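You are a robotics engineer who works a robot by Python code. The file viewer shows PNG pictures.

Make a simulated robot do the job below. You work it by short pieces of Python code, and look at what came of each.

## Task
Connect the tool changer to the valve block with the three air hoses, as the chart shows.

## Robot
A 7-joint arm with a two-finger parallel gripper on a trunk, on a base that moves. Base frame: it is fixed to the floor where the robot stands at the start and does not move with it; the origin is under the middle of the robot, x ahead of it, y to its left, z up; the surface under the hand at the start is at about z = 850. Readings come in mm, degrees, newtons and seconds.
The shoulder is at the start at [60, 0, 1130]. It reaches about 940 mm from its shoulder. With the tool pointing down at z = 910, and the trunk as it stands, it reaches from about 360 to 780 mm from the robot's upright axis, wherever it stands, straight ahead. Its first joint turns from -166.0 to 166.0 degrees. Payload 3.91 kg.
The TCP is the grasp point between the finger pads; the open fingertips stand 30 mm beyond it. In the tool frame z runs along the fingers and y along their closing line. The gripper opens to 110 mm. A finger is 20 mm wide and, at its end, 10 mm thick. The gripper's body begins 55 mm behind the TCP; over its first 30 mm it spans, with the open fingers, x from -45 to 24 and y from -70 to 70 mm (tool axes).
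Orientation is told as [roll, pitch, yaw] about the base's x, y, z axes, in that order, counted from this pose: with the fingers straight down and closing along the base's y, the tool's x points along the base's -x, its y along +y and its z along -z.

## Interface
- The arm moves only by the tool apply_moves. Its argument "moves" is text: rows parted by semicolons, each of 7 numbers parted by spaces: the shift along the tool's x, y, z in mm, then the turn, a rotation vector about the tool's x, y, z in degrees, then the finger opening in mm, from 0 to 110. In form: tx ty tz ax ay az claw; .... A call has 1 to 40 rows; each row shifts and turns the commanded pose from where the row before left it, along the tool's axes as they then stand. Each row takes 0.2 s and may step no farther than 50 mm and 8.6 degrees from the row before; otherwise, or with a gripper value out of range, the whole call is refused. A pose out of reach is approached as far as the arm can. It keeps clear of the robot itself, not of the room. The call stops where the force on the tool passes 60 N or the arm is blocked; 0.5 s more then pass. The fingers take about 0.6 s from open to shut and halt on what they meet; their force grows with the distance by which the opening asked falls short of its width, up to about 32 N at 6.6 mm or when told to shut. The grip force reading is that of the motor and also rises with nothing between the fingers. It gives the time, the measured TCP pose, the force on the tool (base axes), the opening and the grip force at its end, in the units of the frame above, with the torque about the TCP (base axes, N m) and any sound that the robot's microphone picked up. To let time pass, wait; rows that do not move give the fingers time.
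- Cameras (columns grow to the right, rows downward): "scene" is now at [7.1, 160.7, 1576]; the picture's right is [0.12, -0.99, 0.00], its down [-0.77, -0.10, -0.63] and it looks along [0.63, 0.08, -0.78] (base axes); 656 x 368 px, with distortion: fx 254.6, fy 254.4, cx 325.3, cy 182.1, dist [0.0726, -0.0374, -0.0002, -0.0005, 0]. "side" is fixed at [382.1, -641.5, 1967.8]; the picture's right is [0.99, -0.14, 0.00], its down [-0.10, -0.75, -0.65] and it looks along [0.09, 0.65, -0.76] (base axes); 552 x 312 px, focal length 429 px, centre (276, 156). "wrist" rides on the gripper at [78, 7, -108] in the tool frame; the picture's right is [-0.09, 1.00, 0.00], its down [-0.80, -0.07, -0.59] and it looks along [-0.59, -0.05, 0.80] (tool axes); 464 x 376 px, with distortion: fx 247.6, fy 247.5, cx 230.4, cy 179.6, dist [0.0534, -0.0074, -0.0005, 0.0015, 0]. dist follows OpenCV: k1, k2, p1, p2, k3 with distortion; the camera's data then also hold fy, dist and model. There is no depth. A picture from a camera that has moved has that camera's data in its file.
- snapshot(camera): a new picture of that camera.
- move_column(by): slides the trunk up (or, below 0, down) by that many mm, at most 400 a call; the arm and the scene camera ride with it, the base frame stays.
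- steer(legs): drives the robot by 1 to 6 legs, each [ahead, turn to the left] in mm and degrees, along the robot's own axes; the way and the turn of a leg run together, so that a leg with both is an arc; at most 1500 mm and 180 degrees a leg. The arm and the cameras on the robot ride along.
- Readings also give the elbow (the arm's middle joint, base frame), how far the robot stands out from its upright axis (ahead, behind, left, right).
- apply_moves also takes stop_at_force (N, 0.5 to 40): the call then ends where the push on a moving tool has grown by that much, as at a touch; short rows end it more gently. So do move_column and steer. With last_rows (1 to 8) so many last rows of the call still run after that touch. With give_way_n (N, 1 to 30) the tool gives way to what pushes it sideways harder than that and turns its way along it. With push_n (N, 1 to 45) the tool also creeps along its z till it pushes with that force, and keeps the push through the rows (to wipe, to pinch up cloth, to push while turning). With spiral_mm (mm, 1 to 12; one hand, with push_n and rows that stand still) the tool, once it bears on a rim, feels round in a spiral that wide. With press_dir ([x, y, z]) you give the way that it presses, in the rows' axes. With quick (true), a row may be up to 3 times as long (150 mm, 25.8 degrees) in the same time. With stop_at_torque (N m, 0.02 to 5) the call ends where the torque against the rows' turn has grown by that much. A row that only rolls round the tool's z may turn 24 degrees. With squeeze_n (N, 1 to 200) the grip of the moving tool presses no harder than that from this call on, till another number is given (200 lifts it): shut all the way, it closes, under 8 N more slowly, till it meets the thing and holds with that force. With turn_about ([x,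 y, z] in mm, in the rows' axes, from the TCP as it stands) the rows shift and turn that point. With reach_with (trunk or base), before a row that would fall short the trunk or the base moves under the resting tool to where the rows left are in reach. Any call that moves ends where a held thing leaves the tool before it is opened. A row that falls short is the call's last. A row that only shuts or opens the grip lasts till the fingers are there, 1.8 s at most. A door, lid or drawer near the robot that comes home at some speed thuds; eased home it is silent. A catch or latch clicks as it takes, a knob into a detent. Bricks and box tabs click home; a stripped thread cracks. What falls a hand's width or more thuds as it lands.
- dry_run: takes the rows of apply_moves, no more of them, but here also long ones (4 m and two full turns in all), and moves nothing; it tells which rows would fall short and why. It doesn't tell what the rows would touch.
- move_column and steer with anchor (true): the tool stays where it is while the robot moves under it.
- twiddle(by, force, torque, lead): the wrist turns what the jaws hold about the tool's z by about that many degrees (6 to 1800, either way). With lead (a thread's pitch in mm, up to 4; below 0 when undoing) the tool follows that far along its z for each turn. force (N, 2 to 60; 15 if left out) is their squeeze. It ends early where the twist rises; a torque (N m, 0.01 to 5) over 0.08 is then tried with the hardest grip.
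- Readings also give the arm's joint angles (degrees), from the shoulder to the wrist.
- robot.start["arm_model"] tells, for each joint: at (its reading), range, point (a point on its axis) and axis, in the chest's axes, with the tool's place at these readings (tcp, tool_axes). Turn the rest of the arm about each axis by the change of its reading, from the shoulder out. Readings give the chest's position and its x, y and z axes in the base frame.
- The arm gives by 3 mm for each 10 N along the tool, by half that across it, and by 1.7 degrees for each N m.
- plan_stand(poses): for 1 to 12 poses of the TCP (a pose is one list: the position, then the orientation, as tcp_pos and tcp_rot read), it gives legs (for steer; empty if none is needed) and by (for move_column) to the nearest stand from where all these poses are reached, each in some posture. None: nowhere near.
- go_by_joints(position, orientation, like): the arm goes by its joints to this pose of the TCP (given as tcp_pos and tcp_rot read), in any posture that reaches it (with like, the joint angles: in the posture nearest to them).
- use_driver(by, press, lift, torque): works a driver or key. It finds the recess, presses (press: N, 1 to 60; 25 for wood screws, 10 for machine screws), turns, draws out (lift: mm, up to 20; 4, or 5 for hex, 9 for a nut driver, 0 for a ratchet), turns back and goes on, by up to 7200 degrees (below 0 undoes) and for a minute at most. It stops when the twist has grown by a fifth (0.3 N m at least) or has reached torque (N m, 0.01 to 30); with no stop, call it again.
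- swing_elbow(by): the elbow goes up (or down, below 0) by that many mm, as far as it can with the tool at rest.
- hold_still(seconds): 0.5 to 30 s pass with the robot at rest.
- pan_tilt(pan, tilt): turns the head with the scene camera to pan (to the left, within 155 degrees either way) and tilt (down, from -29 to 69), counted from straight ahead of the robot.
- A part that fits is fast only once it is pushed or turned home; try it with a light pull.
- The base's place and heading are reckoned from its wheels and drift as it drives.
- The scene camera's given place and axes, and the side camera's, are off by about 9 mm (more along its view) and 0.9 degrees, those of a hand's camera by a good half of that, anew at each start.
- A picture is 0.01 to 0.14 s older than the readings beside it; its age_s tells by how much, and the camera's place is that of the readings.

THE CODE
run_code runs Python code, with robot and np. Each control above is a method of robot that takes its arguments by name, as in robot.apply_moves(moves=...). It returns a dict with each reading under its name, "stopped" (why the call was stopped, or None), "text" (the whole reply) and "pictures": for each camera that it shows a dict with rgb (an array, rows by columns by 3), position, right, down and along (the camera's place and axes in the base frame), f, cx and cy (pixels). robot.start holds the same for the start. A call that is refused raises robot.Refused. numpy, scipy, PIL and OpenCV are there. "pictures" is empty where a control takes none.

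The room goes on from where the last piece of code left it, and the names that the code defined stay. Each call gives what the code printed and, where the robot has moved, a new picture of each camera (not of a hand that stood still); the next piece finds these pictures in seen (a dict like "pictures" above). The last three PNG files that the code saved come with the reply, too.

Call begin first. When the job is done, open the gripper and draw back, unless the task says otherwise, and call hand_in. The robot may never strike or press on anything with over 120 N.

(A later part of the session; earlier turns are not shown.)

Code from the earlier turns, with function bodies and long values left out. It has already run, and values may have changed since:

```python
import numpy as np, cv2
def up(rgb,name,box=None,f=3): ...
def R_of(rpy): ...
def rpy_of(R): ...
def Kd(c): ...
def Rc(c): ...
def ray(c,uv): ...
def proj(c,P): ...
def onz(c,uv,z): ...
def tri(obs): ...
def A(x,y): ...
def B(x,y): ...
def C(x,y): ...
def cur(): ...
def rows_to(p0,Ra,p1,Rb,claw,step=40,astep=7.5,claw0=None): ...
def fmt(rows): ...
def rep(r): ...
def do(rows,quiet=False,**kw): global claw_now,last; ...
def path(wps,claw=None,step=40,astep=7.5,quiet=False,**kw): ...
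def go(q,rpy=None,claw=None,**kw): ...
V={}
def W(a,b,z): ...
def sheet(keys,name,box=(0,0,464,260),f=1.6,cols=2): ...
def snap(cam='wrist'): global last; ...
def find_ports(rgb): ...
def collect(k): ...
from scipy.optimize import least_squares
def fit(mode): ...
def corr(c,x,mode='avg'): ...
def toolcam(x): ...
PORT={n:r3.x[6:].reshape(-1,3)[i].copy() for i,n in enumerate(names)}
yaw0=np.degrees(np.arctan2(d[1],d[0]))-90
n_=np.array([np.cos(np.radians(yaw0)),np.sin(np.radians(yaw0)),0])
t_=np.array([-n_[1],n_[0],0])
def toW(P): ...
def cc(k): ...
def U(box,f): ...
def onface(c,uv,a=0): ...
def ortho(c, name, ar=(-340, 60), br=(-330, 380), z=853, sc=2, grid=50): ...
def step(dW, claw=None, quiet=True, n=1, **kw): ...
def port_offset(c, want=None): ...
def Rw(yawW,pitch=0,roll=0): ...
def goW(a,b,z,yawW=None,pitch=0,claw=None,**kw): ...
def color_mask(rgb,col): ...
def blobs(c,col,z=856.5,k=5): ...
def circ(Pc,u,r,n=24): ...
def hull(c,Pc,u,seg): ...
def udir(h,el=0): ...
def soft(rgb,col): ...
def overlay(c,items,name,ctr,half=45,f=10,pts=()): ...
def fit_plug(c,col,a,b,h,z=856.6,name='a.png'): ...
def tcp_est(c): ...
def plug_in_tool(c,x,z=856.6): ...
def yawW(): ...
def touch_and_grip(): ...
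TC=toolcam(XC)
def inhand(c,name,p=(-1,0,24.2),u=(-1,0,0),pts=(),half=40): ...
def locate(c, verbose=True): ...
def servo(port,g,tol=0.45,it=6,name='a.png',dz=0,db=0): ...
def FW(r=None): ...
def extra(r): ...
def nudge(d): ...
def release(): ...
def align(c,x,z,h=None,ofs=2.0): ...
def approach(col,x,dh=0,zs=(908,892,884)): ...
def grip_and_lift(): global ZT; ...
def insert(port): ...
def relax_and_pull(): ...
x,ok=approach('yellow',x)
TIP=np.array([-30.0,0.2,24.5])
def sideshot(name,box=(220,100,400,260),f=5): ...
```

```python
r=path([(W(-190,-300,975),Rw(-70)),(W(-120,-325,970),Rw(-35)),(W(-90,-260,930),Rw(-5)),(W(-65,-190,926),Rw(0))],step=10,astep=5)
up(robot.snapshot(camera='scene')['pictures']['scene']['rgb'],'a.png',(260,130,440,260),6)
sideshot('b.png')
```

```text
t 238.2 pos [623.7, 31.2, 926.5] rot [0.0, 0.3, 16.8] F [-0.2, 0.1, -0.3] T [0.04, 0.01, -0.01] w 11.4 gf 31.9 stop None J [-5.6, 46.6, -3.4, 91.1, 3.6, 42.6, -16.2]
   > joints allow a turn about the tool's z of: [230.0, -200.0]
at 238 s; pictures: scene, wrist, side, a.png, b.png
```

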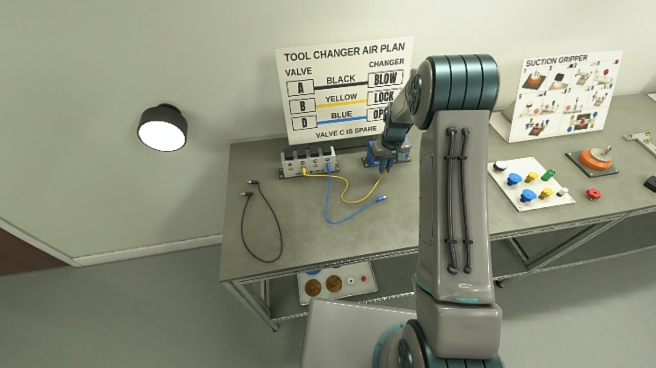

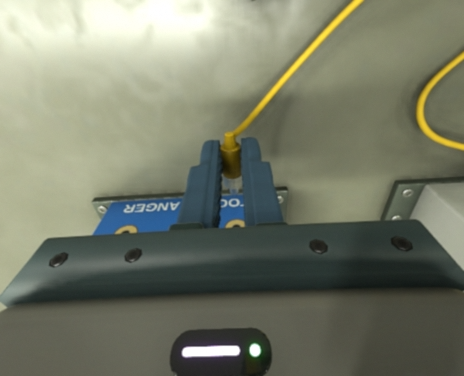

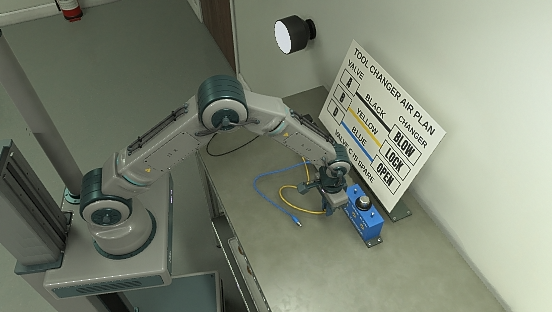

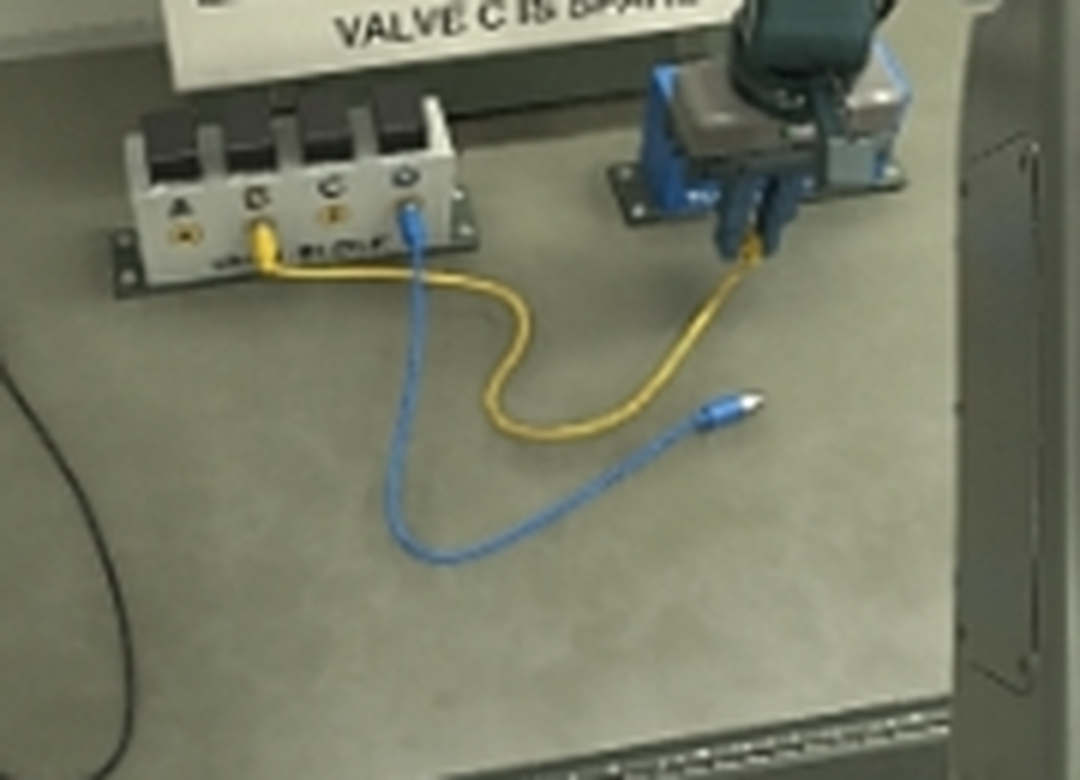

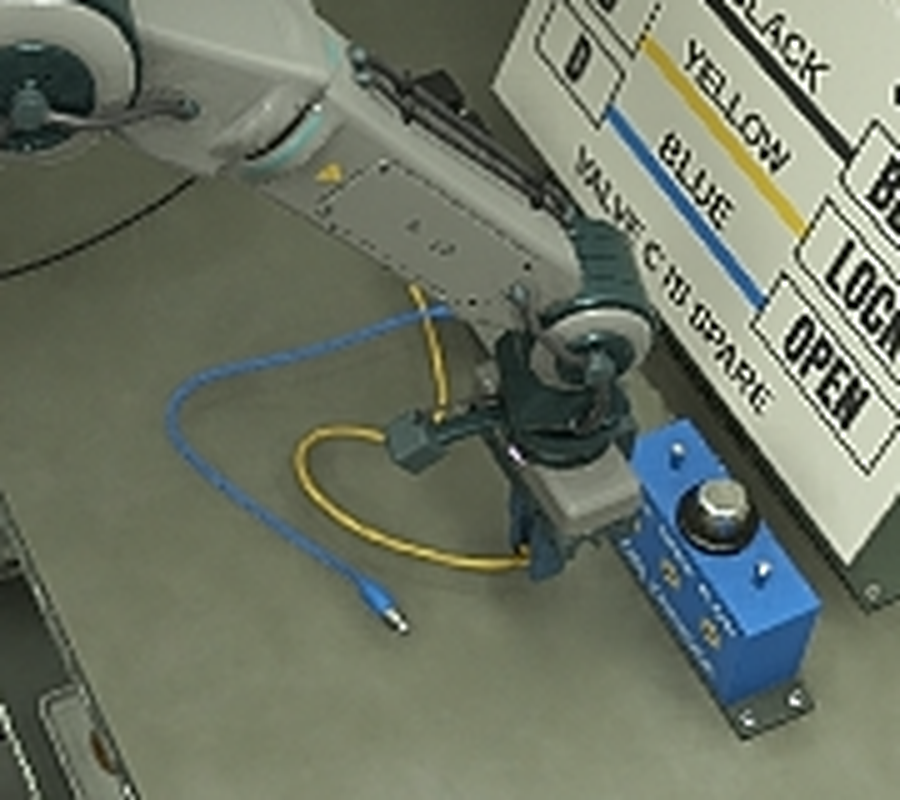

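```python
step((18,0,-1.5),n=3)
c=servo('LOCK',9,tol=0.7,name=None)
if insert('LOCK'): relax_and_pull()
```

```text
ports ['LOCK', 'BLOW'] shift [-0.03  0.47 -0.28] res [ 0.01 -0.03  0.02  0.02] tip [ -16.57 -188.67  900.47] rot [0.01 0.23 0.06]
ports ['BLOW'] shift [-0.46  0.45 -0.71] res [ 0.02 -0.04] tip [  -9.18 -191.86  899.86] rot [-0.    0.28  0.06]
ports ['BLOW'] shift [ 0.23 -0.21  0.34] res [-0.01  0.02] tip [  -9.64 -189.65  899.29] rot [-0.05  0.24  0.05]
ports ['BLOW'] shift [ 0.12  0.26 -0.08] res [0.01 0.  ] tip [  -8.93 -189.55  900.13] rot [0.01 0.23 0.05]
err [-0.39 -0.39 -0.01]
ports ['BLOW'] shift [ 0.12  0.26 -0.08] res [0.01 0.  ] tip [  -8.93 -189.56  900.13] rot [0.01 0.23 0.05]
ports ['OPEN', 'BLOW'] shift [-0.27  0.02 -0.5 ] res [-0.05 -0.06  0.05  0.03] tip [  -3.03 -190.17  900.39] rot [0.04 0.21 0.01]
err [-0.3   0.22 -0.27]
t 244.8 pos [661.9, 43.2, 926.1] rot [-0.1, 0.5, 16.6] F [-1.0, -2.0, 0.7] T [-0.07, 0.01, -0.08] w 11.4 gf 31.6 stop stopped in row 10: the force on the tool changed by as much as was asked; the commanded pose now lies on the row's line, as far along as the tool got J [-6.3, 51.5, -3.5, 80.9, 3.4, 48.2, -14.8]
   > joints allow a turn about the tool's z of: [220.0, -190.0]
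   > stopped in row 10: the force on the tool changed by as much as was asked; the commanded pose now lies on the row's line, as far along as the tool got
ports ['OPEN', 'BLOW'] shift [-0.42  0.2  -0.65] res [-0.03 -0.04  0.04  0.  ] tip [   3.7  -190.08  900.41] rot [-0.06  0.55 -0.12]
tip [   3.63 -190.04  900.42] F [-3.06 -2.57 -0.32] T [-0.06, 0.05, -0.09] w 11.4 []
tip [   3.78 -190.1   900.39] F [-5.28 -2.47  1.  ] T [-0.1, 0.1, -0.07] w 11.4 []
tip [   3.87 -190.14  900.25] F [-5.63 -2.12  0.73] T [-0.09, 0.09, -0.06] w 11.4 []
tip [   4.07 -190.11  900.34] F [-7.23 -1.25  2.75] T [-0.05, 0.06, -0.04] w 11.4 []
tip [   4.56 -190.23  900.15] F [-8.61 -0.79  1.55] T [-0.1, 0.15, -0.03] w 11.4 []
tip [   4.68 -190.22  900.1 ] F [-9.38 -1.89  1.45] T [-0.07, 0.15, -0.06] w 11.4 []
tip [   5.12 -189.99  900.5 ] F [-11.24  -1.52   1.74] T [-0.14, 0.22, -0.06] w 11.4 []
tip [   5.11 -189.98  900.51] F [-11.23  -1.89   1.72] T [-0.11, 0.22, -0.06] w 11.4 []
tip [   7.97 -189.92  900.55] F [-9.18 -2.    1.84] T [-0.14, 0.17, -0.06] w 11.4 ['heard: snap']
tip [   9.2  -190.14  900.2 ] F [-9.99 -2.2   1.29] T [-0.08, 0.14, -0.06] w 11.4 []
tip [   9.19 -190.14  900.23] F [-9.44 -1.95  1.48] T [-0.14, 0.19, -0.05] w 11.4 []
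tip [   9.42 -190.28  899.85] F [-14.13  -1.52   1.37] T [-0.09, 0.22, 0.0] w 11.4 []
ports ['OPEN', 'BLOW'] shift [-0.72  1.25 -1.05] res [ 0.05 -0.06  0.01 -0.01] tip [   9.42 -190.28  899.85] rot [0.08 0.97 0.04]
snap heard True
tip [   9.16 -190.12  900.24] F [-7.05 -1.67  1.06] T [-0.06, 0.12, -0.03] w 11.4 []
tip [   9.26 -190.15  900.14] F [-5.11 -1.4   0.78] T [-0.04, 0.07, -0.05] w 11.4 []
tip [   9.39 -190.27  899.87] F [-3.29 -1.73  0.23] T [-0.06, 0.04, -0.02] w 11.4 []
tip [   9.19 -190.11  900.21] F [-0.96 -1.04  0.67] T [-0.05, -0.01, -0.02] w 11.4 []
tip [   9.43 -190.28  900.01] F [ 1.25 -2.41  0.02] T [-0.08, -0.02, -0.08] w 11.4 []
tip [   9.29 -190.22  900.06] F [ 3.85 -2.97 -0.68] T [-0.02, -0.11, -0.1] w 11.4 []
at 261 s; pictures: scene, wrist, side, a.png, b.png
```

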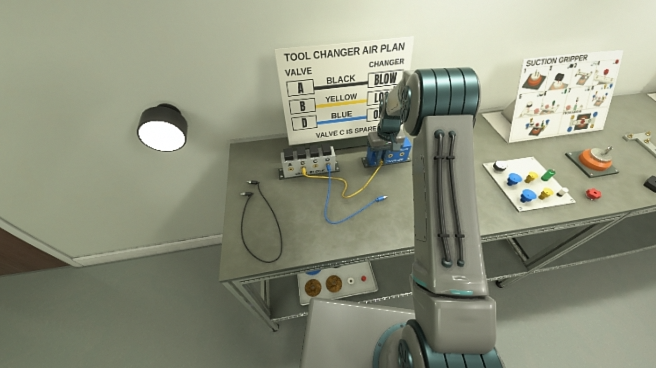

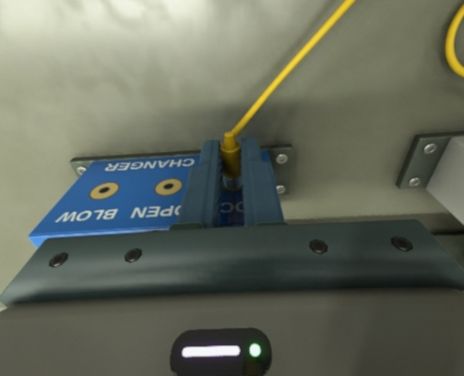

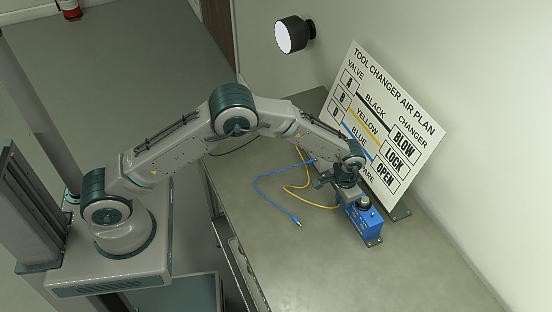

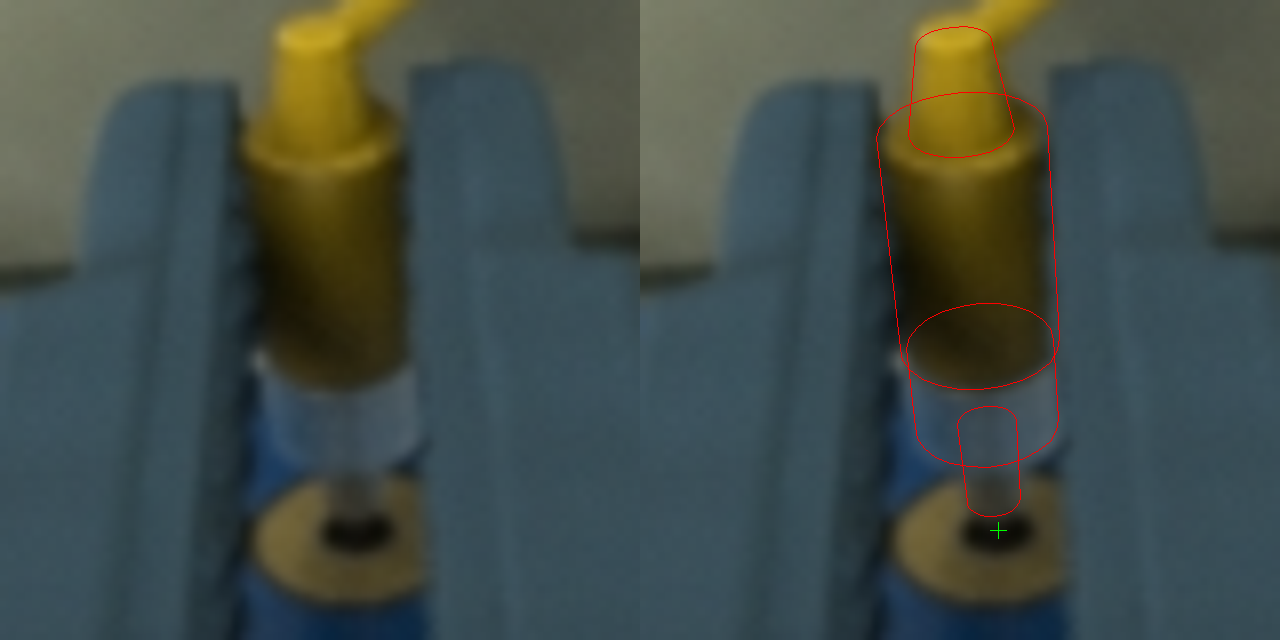

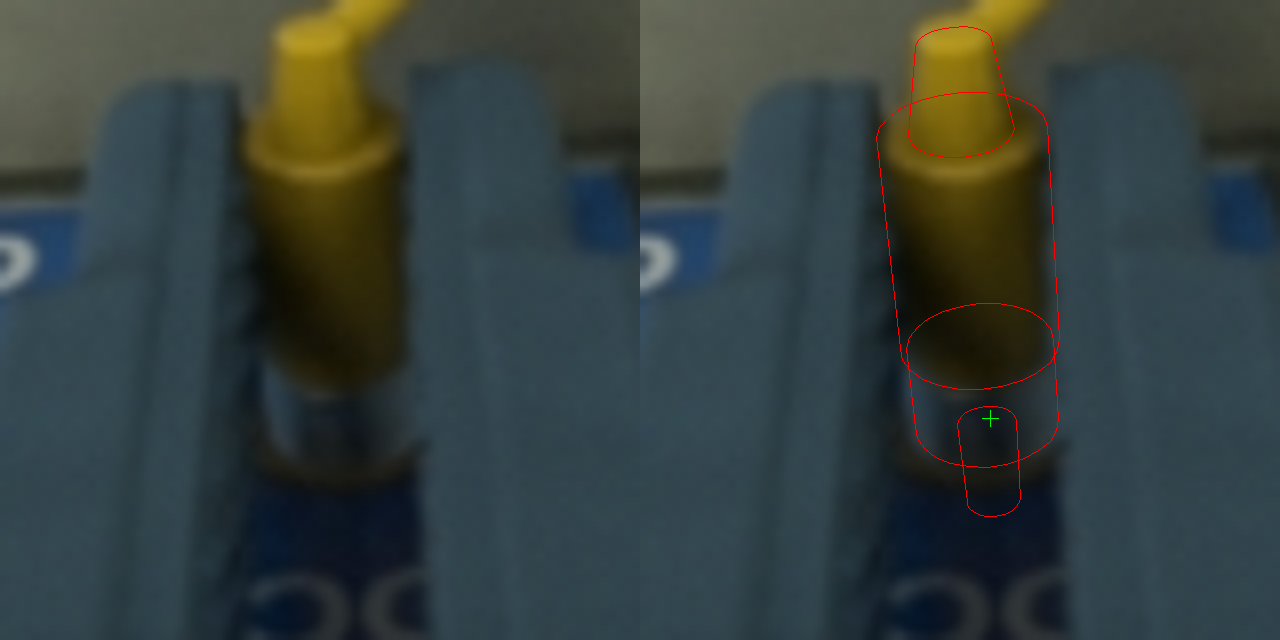

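```python
c=release();inhand(c,'b.png',p=TIP+[27,0,0])
go(W(-120,-170,1010),Rw(-20),claw=30)
goW(-149,-158,935,-78,claw=30,step=25)
c=snap();x=fit_plug(c,'blue',-149,-158,-78)
```

```text
tip [   9.31 -190.22  900.06] F [-0.67 -2.49  0.38] T [-0.06, -0.03, -0.06] w 11.4 []
t 264.7 pos [664.4, 43.6, 950.8] rot [0.0, 0.1, 16.8] F [0.1, 0.5, 0.4] T [-0.01, 0.0, -0.02] w 25.9 gf 0.1 stop None J [-6.2, 49.2, -3.3, 80.5, 3.3, 50.4, -14.9]
   > joints allow a turn about the tool's z of: [220.0, -190.0]
t 267.0 pos [568.3, 35.6, 1009.1] rot [-0.1, -0.2, -3.1] F [-0.1, -0.1, 0.0] T [0.02, 0.03, 0.03] w 29.4 gf 0.0 stop None J [-10.4, 32.1, -8.3, 102.9, 6.2, 45.2, 1.9]
   > joints allow a turn about the tool's z of: [210.0, -230.0]
t 269.0 pos [532.4, 36.3, 934.2] rot [-0.2, 0.1, -61.3] F [-0.9, 0.2, 0.2] T [0.01, -0.02, 0.02] w 29.4 gf 0.0 stop None J [-20.1, 38.1, -19.8, 111.1, 21.7, 34.6, 47.4]
   > joints allow a turn about the tool's z of: [160.0, -290.0]
  W [-151.64 -159.57  934.2 ]
plug [-150.29 -155.83  -78.83] score 467
at 269 s; pictures: scene, wrist, side, b.png, a.png
```

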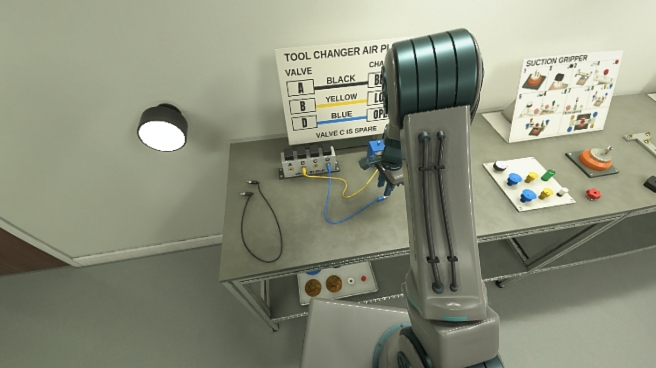

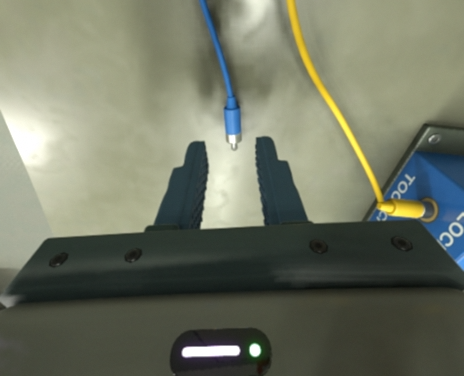

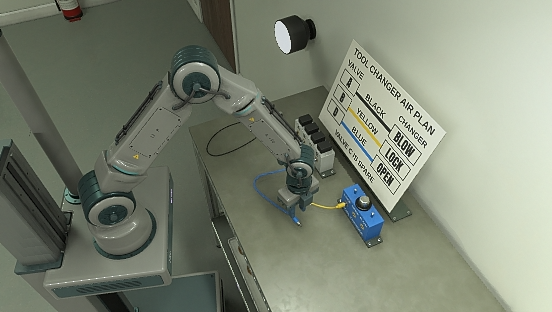

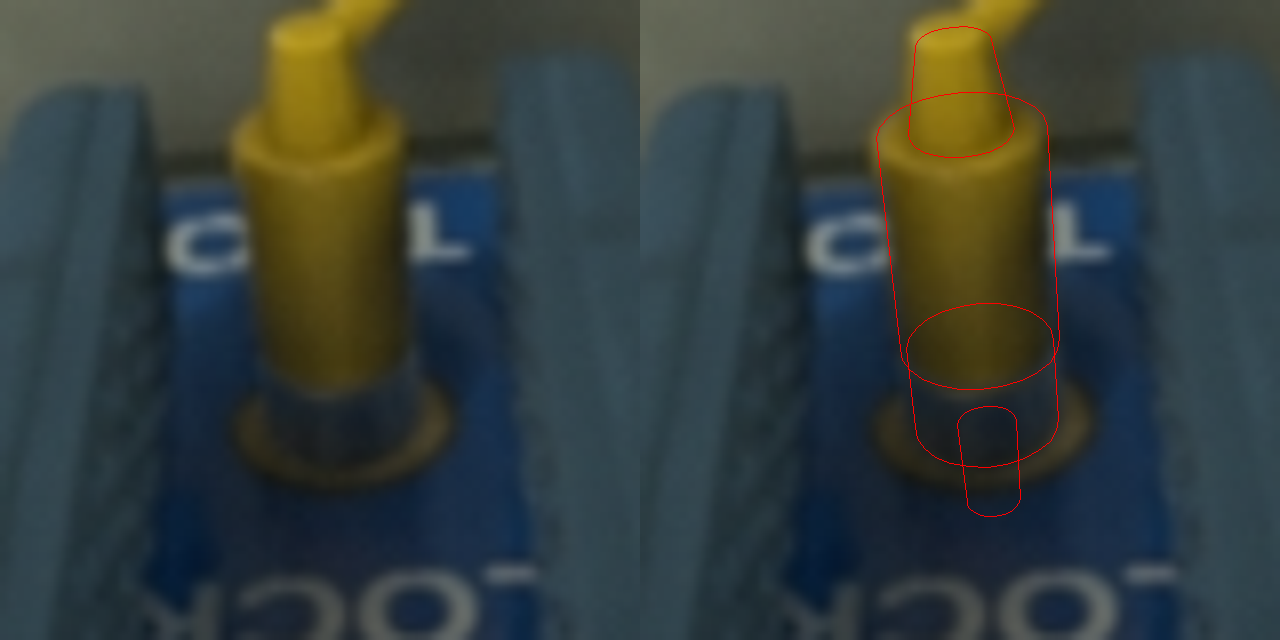

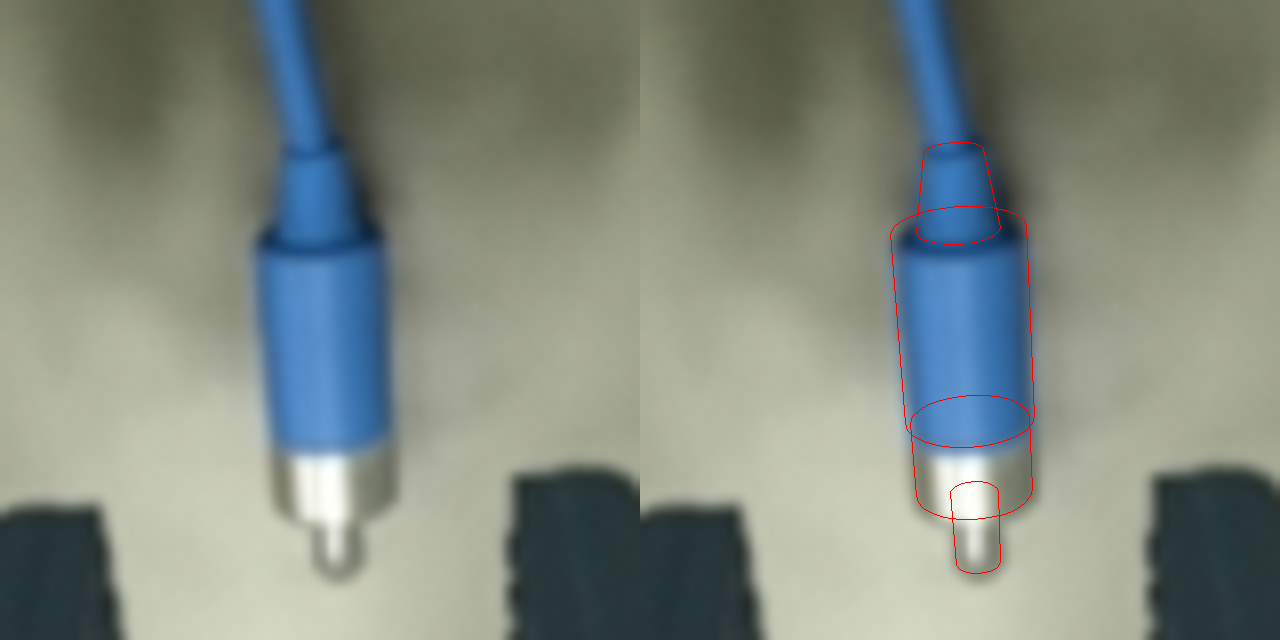

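```python
x,ok=approach('blue',x)
print(ok)
if ok: c=grip_and_lift();print(ZT)
```

```text
plug [-150.3  -155.83  -78.88] score 466
   move [  0.29   5.2  -25.73] yaw -78.1 -> -78.9
plug [-149.13 -155.39  -78.99] score 548
   move [ -1.19  -0.71 -14.98] yaw -78.5 -> -79.0
plug [-148.87 -156.35  -79.17] score 611
   move [-0.1  -0.32 -8.89] yaw -79.0 -> -79.2
plug [-149.75 -154.87  -78.97] score 651
in tool [-2.5   0.42 26.52]
True
t 274.8 pos [533.2, 41.8, 880.3] rot [-0.2, 0.1, -62.7] F [-0.3, -0.3, 1.5] T [0.01, -0.03, 0.02] w 29.4 gf 0.0 stop stopped in row 8: the force on the tool changed by as much as was asked; the commanded pose now lies on the row's line, as far along as the tool got J [-18.3, 44.3, -16.7, 110.9, 24.9, 28.4, 46.7]
   > joints allow a turn about the tool's z of: [160.0, -290.0]
   > stopped in row 8: the force on the tool changed by as much as was asked; the commanded pose now lies on the row's line, as far along as the tool got
z [-150.   -153.92  880.91]
t 277.6 pos [532.4, 42.8, 881.2] rot [-0.2, 0.1, -62.7] F [-0.9, 0.5, 1.0] T [0.03, -0.01, -0.03] w 11.6 gf 32.0 stop None J [-18.4, 44.3, -16.7, 110.8, 24.8, 28.7, 46.7]
   > mean force: [0.23, 0.02, 0.21]
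   > joints allow a turn about the tool's z of: [160.0, -290.0]
t 278.6 pos [531.8, 41.5, 909.8] rot [-0.2, 0.1, -62.7] F [-0.4, -0.5, -1.4] T [0.0, -0.02, 0.02] w 11.6 gf 31.5 stop None J [-19.8, 40.7, -18.7, 111.4, 23.3, 31.8, 47.9]
   > joints allow a turn about the tool's z of: [160.0, -290.0]
24.313066988749824
at 279 s; pictures: scene, wrist, side, a.png, b.png
```

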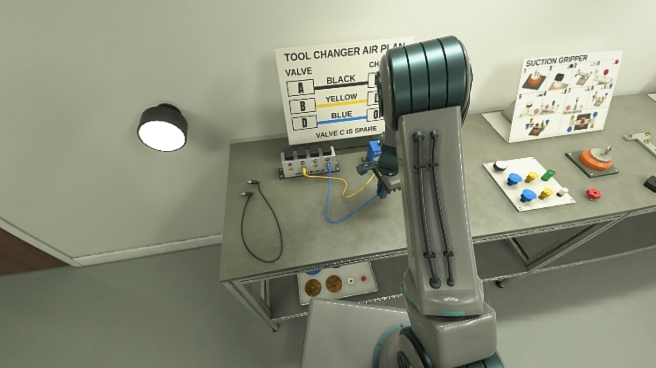

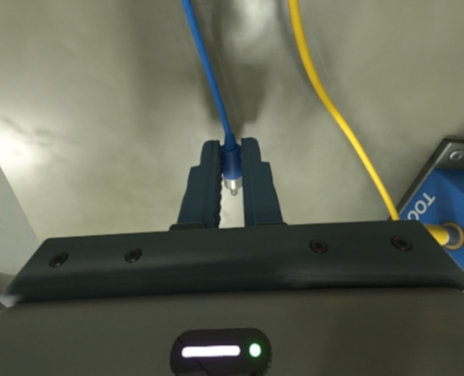

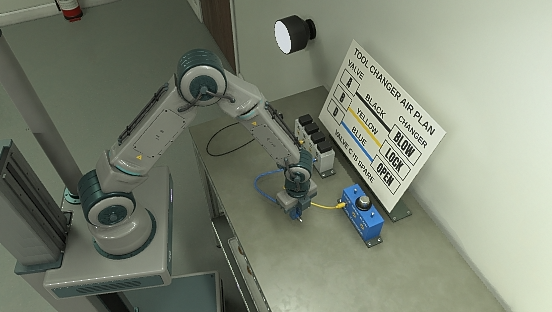

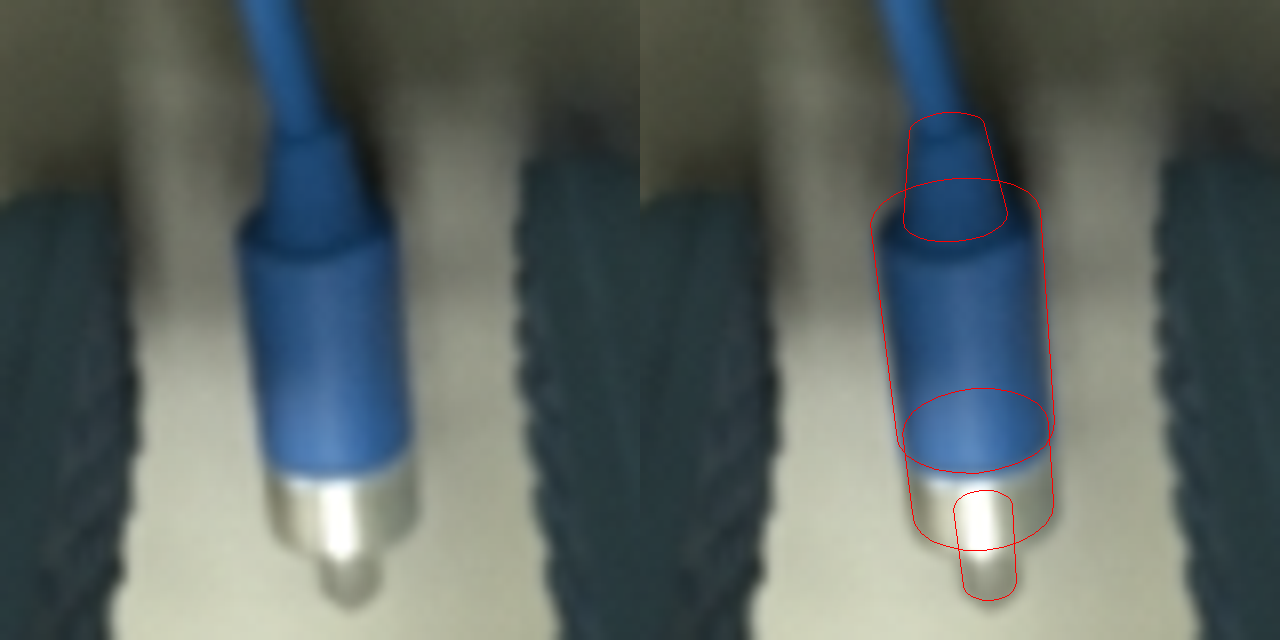

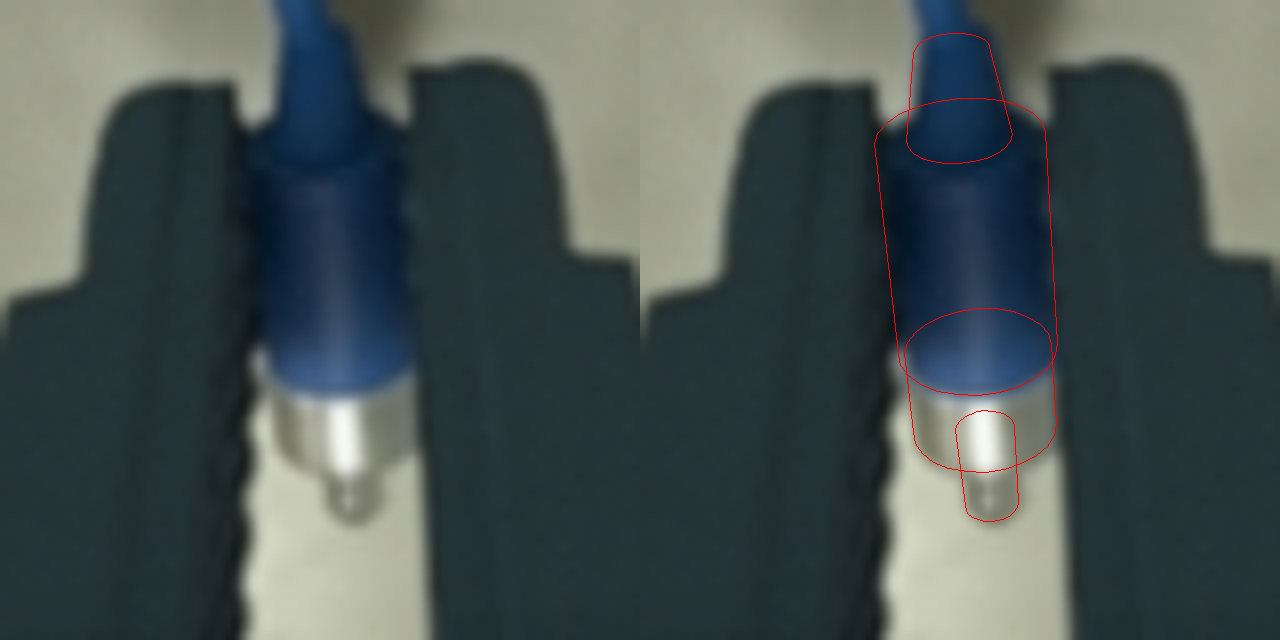

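```python
TIP=np.array([-30.6,0.3,24.4])
r=path([(W(-140,-200,940),Rw(-50)),(W(-90,-234,935),Rw(0)),(W(-48,-234,925),Rw(0))],step=12,astep=6)
c=servo('OPEN',9,tol=0.7)
```

```text
t 283.5 pos [652.4, -1.5, 925.6] rot [0.0, -0.1, 16.8] F [0.3, -0.4, -0.2] T [0.04, -0.06, -0.01] w 11.6 gf 32.2 stop None J [0.3, 49.7, 0.1, 84.4, 0.0, 45.8, -17.0]
   > joints allow a turn about the tool's z of: [230.0, -190.0]
ports ['OPEN'] shift [-0.24  0.09 -0.23] res [ 0.   -0.02] tip [ -17.05 -230.25  901.42] rot [ 0.03 -0.12 -0.01]
ports [] shift [0. 0. 0.] res [] tip [  -8.02 -235.12  900.96] rot [ 0.06 -0.15  0.01]
ports [] shift [0. 0. 0.] res [] tip [ -10.34 -235.19  900.37] rot [ 0.03 -0.17  0.04]
ports [] shift [0. 0. 0.] res [] tip [ -10.37 -235.18  900.43] rot [ 0.04 -0.11  0.04]
ports [] shift [0. 0. 0.] res [] tip [  -9.37 -234.5   898.72] rot [ 0.01 -0.22  0.04]
ports ['OPEN'] shift [0.26 0.16 0.22] res [0.01 0.02] tip [  -9.67 -232.56  900.14] rot [-0.01 -0.1   0.03]
err [ 0.28 -1.52 -0.03]
at 287 s; pictures: scene, wrist, side, a.png
```

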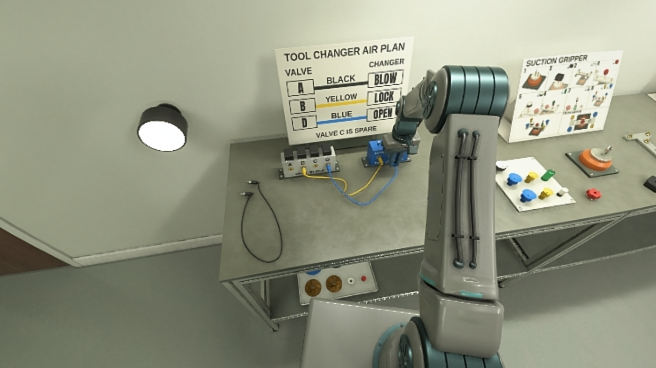

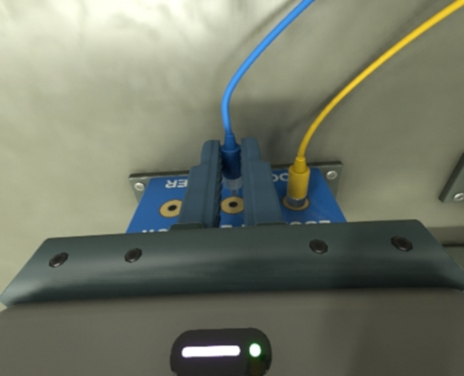

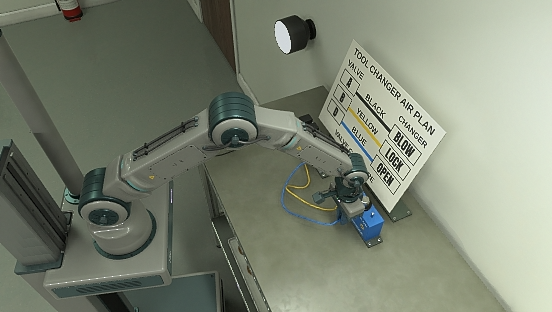

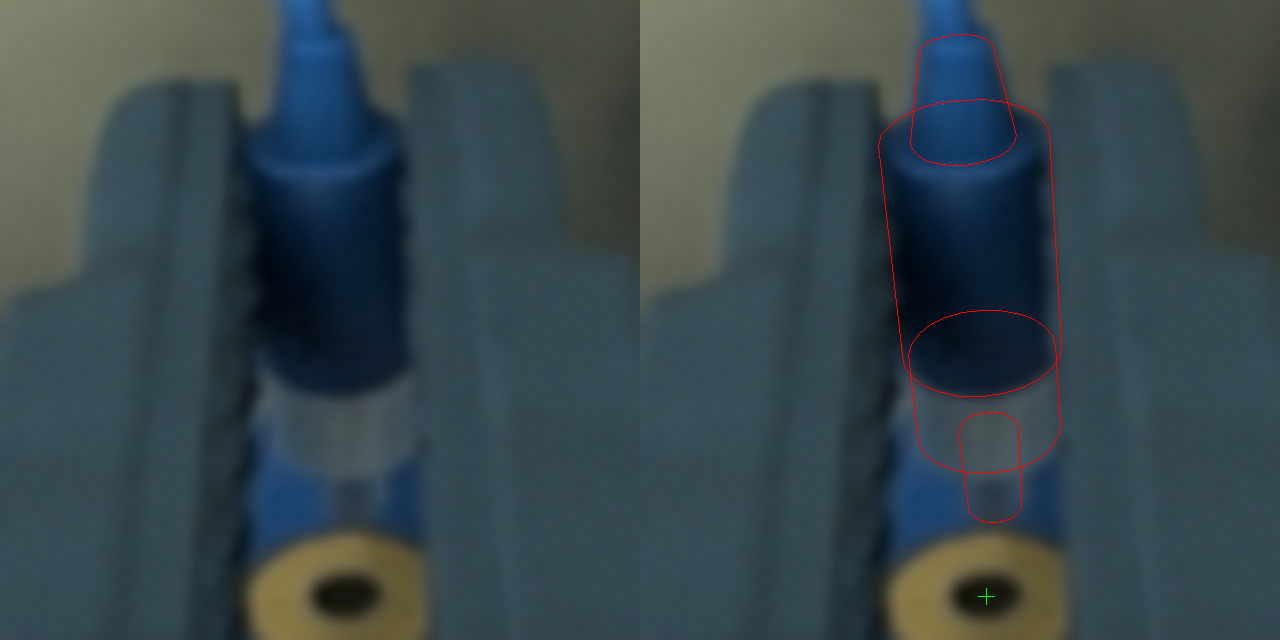

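```python
USED={'B','D','LOCK'}
def locate(c,verbose=True):
    c2=cc(c);obs=[]
    Rt=Rc(c2)@Rc(TC).T
    tip0=toW(c2['position']-Rt@TC['position']+Rt@TIP)
    for h,rc,ar in find_ports(c['rgb']):
        ds={n:np.linalg.norm(proj(c2,P)[0]-h) for n,P in PORT.items()};n=min(ds,key=ds.get)
        if n in USED or (tip0[0]>-6.5 and abs(toW(PORT[n])[1]-tip0[1])<10): continue
        if ds[n]<6 and np.linalg.norm(np.array(h)-rc)<4.5: obs.append((n,np.array(h)))
    def res(x): return np.concatenate([(proj(c2,PORT[n]-(x[0]*n_+x[1]*t_+[0,0,x[2]]))[0]-h)/0.25 for n,h in obs]+[x/0.9])
    r=least_squares(res,np.zeros(3));x=r.x
    camp=c2['position']+x[0]*n_+x[1]*t_+[0,0,x[2]]
    p=camp-Rt@TC['position']
    tip=toW(p+Rt@TIP)
    if verbose: print('ports',[o[0] for o in obs],'shift',x,'res',np.round(r.fun[:-3]*.25,2),'tip',tip,'rot',rpy_of(Rt)-[0,0,yaw0])
    c3=dict(c2);c3['position']=camp
    return tip,c3,Rt
c=servo('OPEN',9,tol=0.7,name='c.png')
if insert('OPEN'): relax_and_pull()
```

```text
ports ['OPEN', 'BLOW'] shift [0.38 0.18 0.1 ] res [-0.03  0.    0.04  0.02] tip [  -9.55 -232.55  900.01] rot [-0.01 -0.1   0.03]
ports [] shift [0. 0. 0.] res [] tip [  -9.65 -235.66  900.46] rot [-0.01 -0.15  0.03]
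ports ['OPEN', 'BLOW'] shift [-0.11  0.79 -0.9 ] res [-0.08 -0.01  0.13 -0.02] tip [  -8.92 -233.76  899.31] rot [-0.03 -0.1   0.04]
ports ['OPEN', 'BLOW'] shift [ 0.24  0.45 -0.46] res [-0.08 -0.03  0.11  0.02] tip [  -9.36 -232.66  899.84] rot [ 0.   -0.12  0.02]
ports ['OPEN'] shift [-0.17  1.03 -0.19] res [ 0.06 -0.02] tip [ -10.12 -234.61  899.92] rot [ 0.   -0.16  0.04]
err [0.72 0.53 0.2 ]
ports ['OPEN'] shift [-0.17  1.06 -0.19] res [ 0.06 -0.02] tip [ -10.12 -234.58  899.92] rot [ 0.   -0.16  0.04]
ports ['BLOW'] shift [ 0.26  1.07 -0.19] res [0.06 0.  ] tip [  -3.75 -233.2   899.1 ] rot [ 0.03 -0.12 -0.  ]
ports ['BLOW'] shift [-0.19  1.03 -0.53] res [ 0.06 -0.03] tip [  -2.28 -234.79  901.57] rot [ 0.01 -0.24  0.  ]
ports ['BLOW'] shift [-0.35  1.22 -0.75] res [ 0.06 -0.04] tip [  -3.33 -234.68  899.14] rot [-0.   -0.14  0.02]
ports ['BLOW'] shift [-0.43  1.18 -0.8 ] res [ 0.06 -0.05] tip [  -3.55 -233.25  901.83] rot [-0.   -0.2   0.05]
ports ['BLOW'] shift [-0.34 -0.06 -0.26] res [-0.   -0.02] tip [  -3.09 -234.11  898.48] rot [ 0.01 -0.14  0.08]
err [-0.31  0.03  1.63]
t 295.5 pos [673.2, 0.4, 925.0] rot [0.0, -0.2, 16.7] F [2.3, 0.2, -1.0] T [0.01, -0.07, -0.01] w 11.6 gf 32.0 stop stopped in row 10: the force on the tool changed by as much as was asked; the commanded pose now lies on the row's line, as far along as the tool got J [0.0, 52.5, 0.0, 78.8, -0.1, 48.4, -16.6]
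   > joints allow a turn about the tool's z of: [220.0, -190.0]
   > stopped in row 10: the force on the tool changed by as much as was asked; the commanded pose now lies on the row's line, as far along as the tool got
ports ['BLOW'] shift [-0.54  0.49 -0.61] res [ 0.02 -0.04] tip [   3.78 -234.09  899.53] rot [-0.06 -0.2  -0.06]
tip [   3.41 -233.93  899.96] F [-1.78  0.21 -2.32] T [-0.01, 0.15, 0.01] w 11.6 []
tip [   3.41 -233.93  899.95] F [-2.56  0.44 -1.87] T [-0.04, 0.1, 0.0] w 11.6 []
tip [   3.46 -233.97  899.93] F [-5.39  0.78 -1.51] T [-0.04, 0.13, 0.05] w 11.6 []
tip [   3.76 -234.04  899.93] F [-7.21 -0.14 -2.12] T [-0.07, 0.19, 0.01] w 11.6 []
tip [   3.77 -234.03  899.93] F [-7.6  -0.38 -1.66] T [-0.1, 0.18, -0.02] w 11.6 []
tip [   4.49 -234.06  899.75] F [-9.42  0.07  0.76] T [-0.05, 0.17, 0.02] w 11.6 []
tip [   4.79 -234.04  899.74] F [-10.58  -0.01   0.62] T [-0.05, 0.24, -0.05] w 11.6 []
tip [   5.34 -234.01  899.78] F [-12.41   0.63   0.61] T [-0.08, 0.21, -0.01] w 11.6 []
tip [   8.43 -234.14  899.43] F [-9.14 -0.86  0.47] T [-0.11, 0.19, -0.04] w 11.6 ['heard: snap']
tip [   9.13 -234.17  899.44] F [-9.18 -0.68  0.57] T [-0.07, 0.2, -0.01] w 11.6 []
tip [   9.54 -234.19  899.45] F [-9.9  -0.13  1.09] T [-0.08, 0.17, 0.02] w 11.6 []
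tip [   9.55 -234.19  899.42] F [-12.68   0.6    1.34] T [-0.07, 0.24, -0.01] w 11.6 []
tip [   9.49 -234.16  899.48] F [-15.2    1.03   1.51] T [-0.13, 0.29, 0.02] w 11.6 []
ports ['BLOW'] shift [-0.06  0.64 -0.28] res [ 0.03 -0.01] tip [   9.49 -234.16  899.48] rot [ 0.04  0.72 -0.08]
snap heard True
tip [   9.56 -234.2   899.39] F [-8.78 -0.48  0.37] T [-0.07, 0.18, -0.01] w 11.6 []
tip [   9.62 -234.22  899.36] F [-5.77 -0.82  0.24] T [-0.07, 0.12, 0.0] w 11.6 []
tip [   9.64 -234.22  899.39] F [-3.64 -0.22 -2.25] T [-0.04, 0.14, 0.02] w 11.6 []
tip [   9.95 -234.39  898.96] F [-0.51 -0.27 -2.89] T [-0.02, 0.11, 0.0] w 11.6 []
tip [   9.59 -234.22  899.27] F [ 2.28 -0.44 -3.15] T [-0.02, -0.01, -0.01] w 11.6 []
at 312 s; pictures: scene, wrist, side, c.png, a.png, b.png
```

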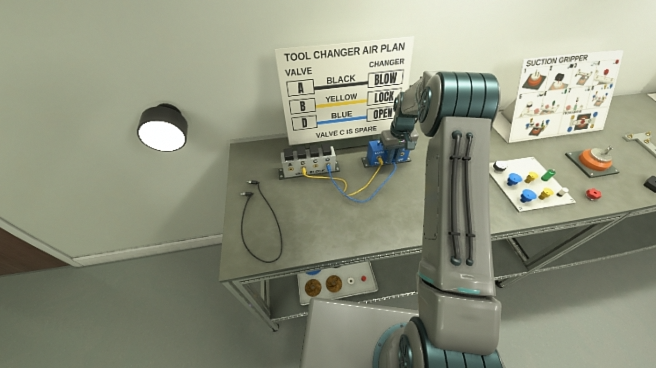

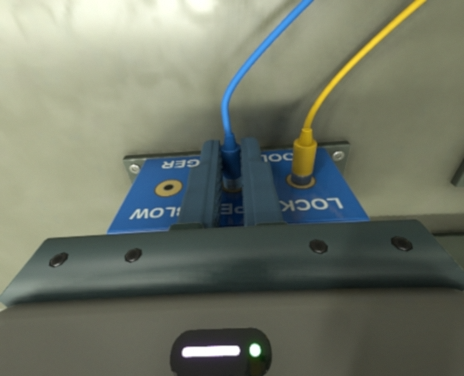

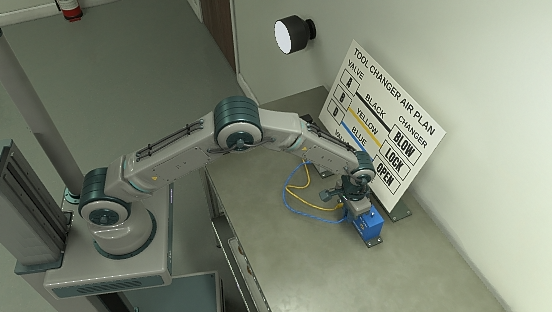

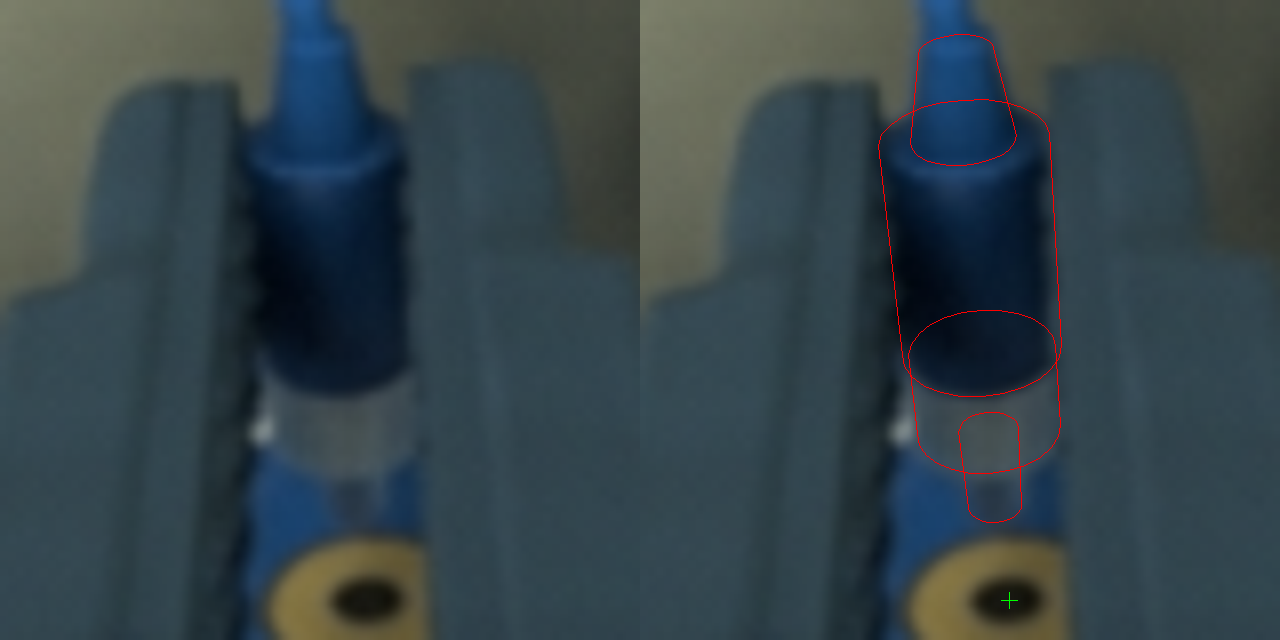

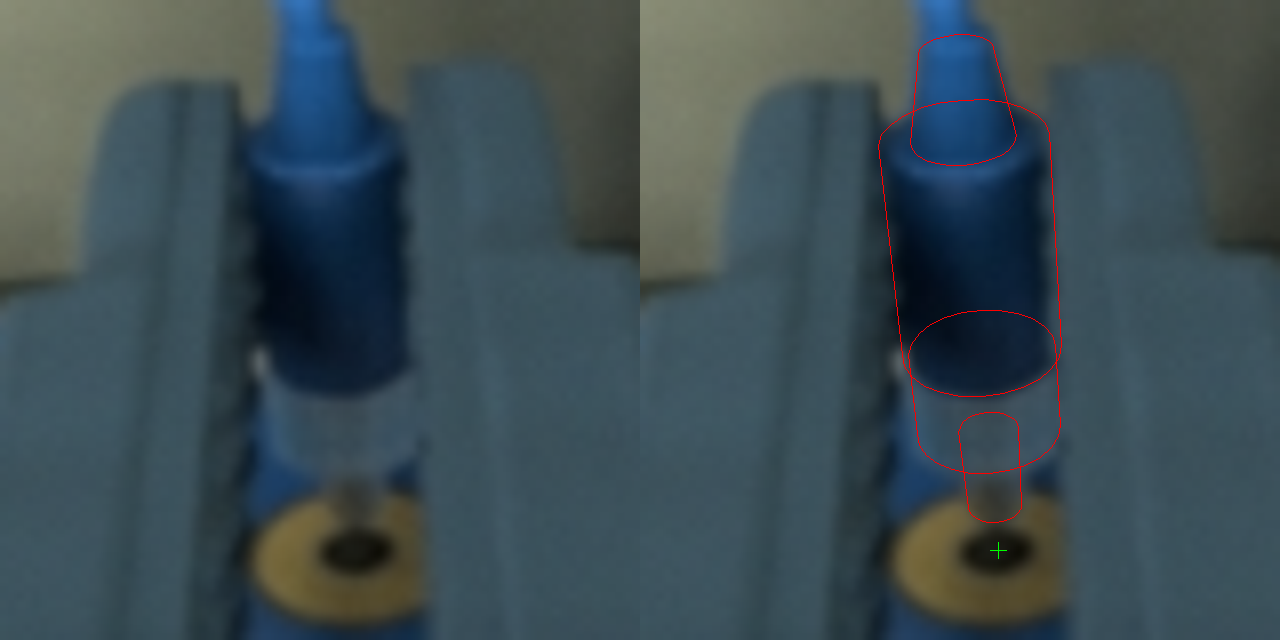

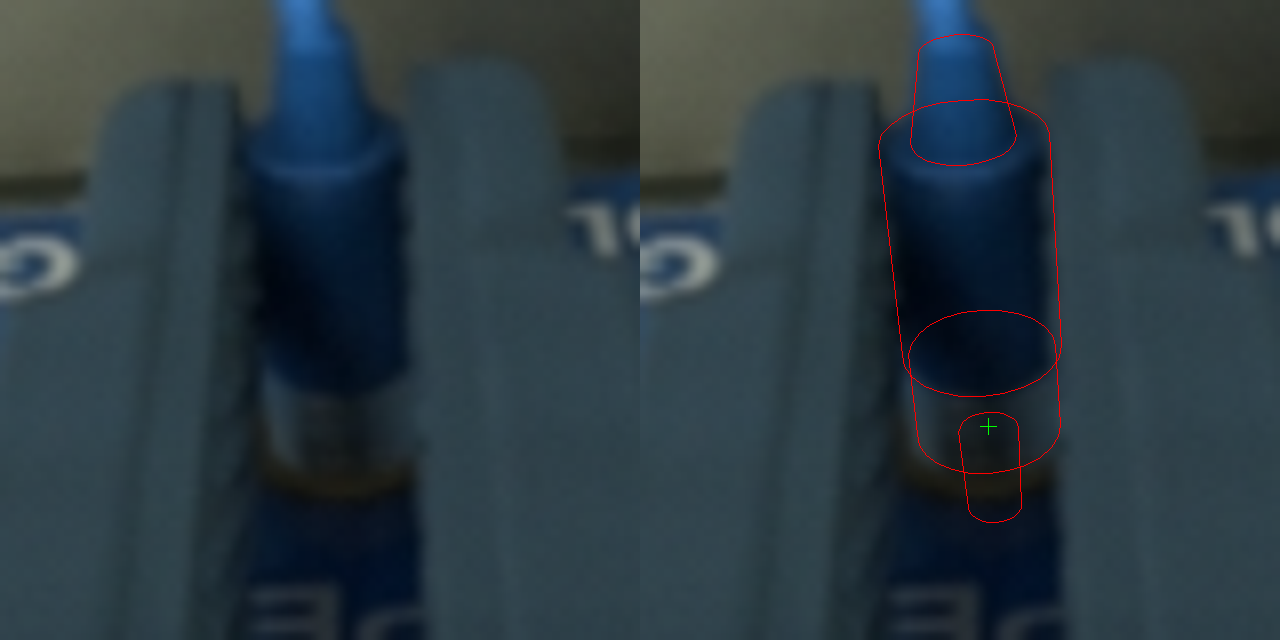

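```python
def servo(port,g,tol=0.6,it=8,name='a.png',dz=0,db=0):
    T=toW(PORT[port])+[-g,db,dz]
    for i in range(it):
        c=snap();tip,c3,Rt=locate(c);e=T-tip
        if (abs(e[1])<tol and abs(e[2])<tol and abs(e[0])<1.5) or i==it-1: break
        step(np.where(abs(e)>3,e*0.9,e*0.5),n=2)
    print('err',e)
    if name: inhand(c,name,p=TIP+[27,0,0],pts=[proj(c3,PORT[port])[0]])
    return c
c=release();inhand(c,'b.png',p=TIP+[27,0,0]);USED.add('OPEN')
path([(W(-120,-200,1060),Rw(0)),(W(-150,100,1070),Rw(0,10)),(W(-90,240,1060),Rw(0,12))],claw=110)
V['m']=snap();ortho(cc('m'),'a.png',ar=(-340,80),br=(-50,400),sc=2.5)
```

```text
tip [   9.47 -234.18  899.45] F [-2.76  0.6  -1.87] T [-0.03, 0.09, 0.02] w 11.6 []
t 314.6 pos [678.3, 1.0, 948.9] rot [-0.1, -0.3, 16.8] F [-1.1, -0.3, 1.0] T [0.0, 0.0, -0.02] w 25.2 gf 0.0 stop None J [-0.1, 50.9, 0.1, 77.5, -0.1, 51.3, -16.5]
   > joints allow a turn about the tool's z of: [220.0, -190.0]
t 319.8 pos [475.9, 434.8, 1066.3] rot [0.3, 12.2, 17.0] F [0.1, -0.6, -0.3] T [-0.02, 0.03, -0.03] w 110.2 gf 0.1 stop None J [-39.7, 46.7, 8.8, 65.9, -0.3, 78.1, 29.5]
   > joints allow a turn about the tool's z of: [160.0, -230.0]
at 320 s; pictures: scene, wrist, side, b.png, a.png
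```

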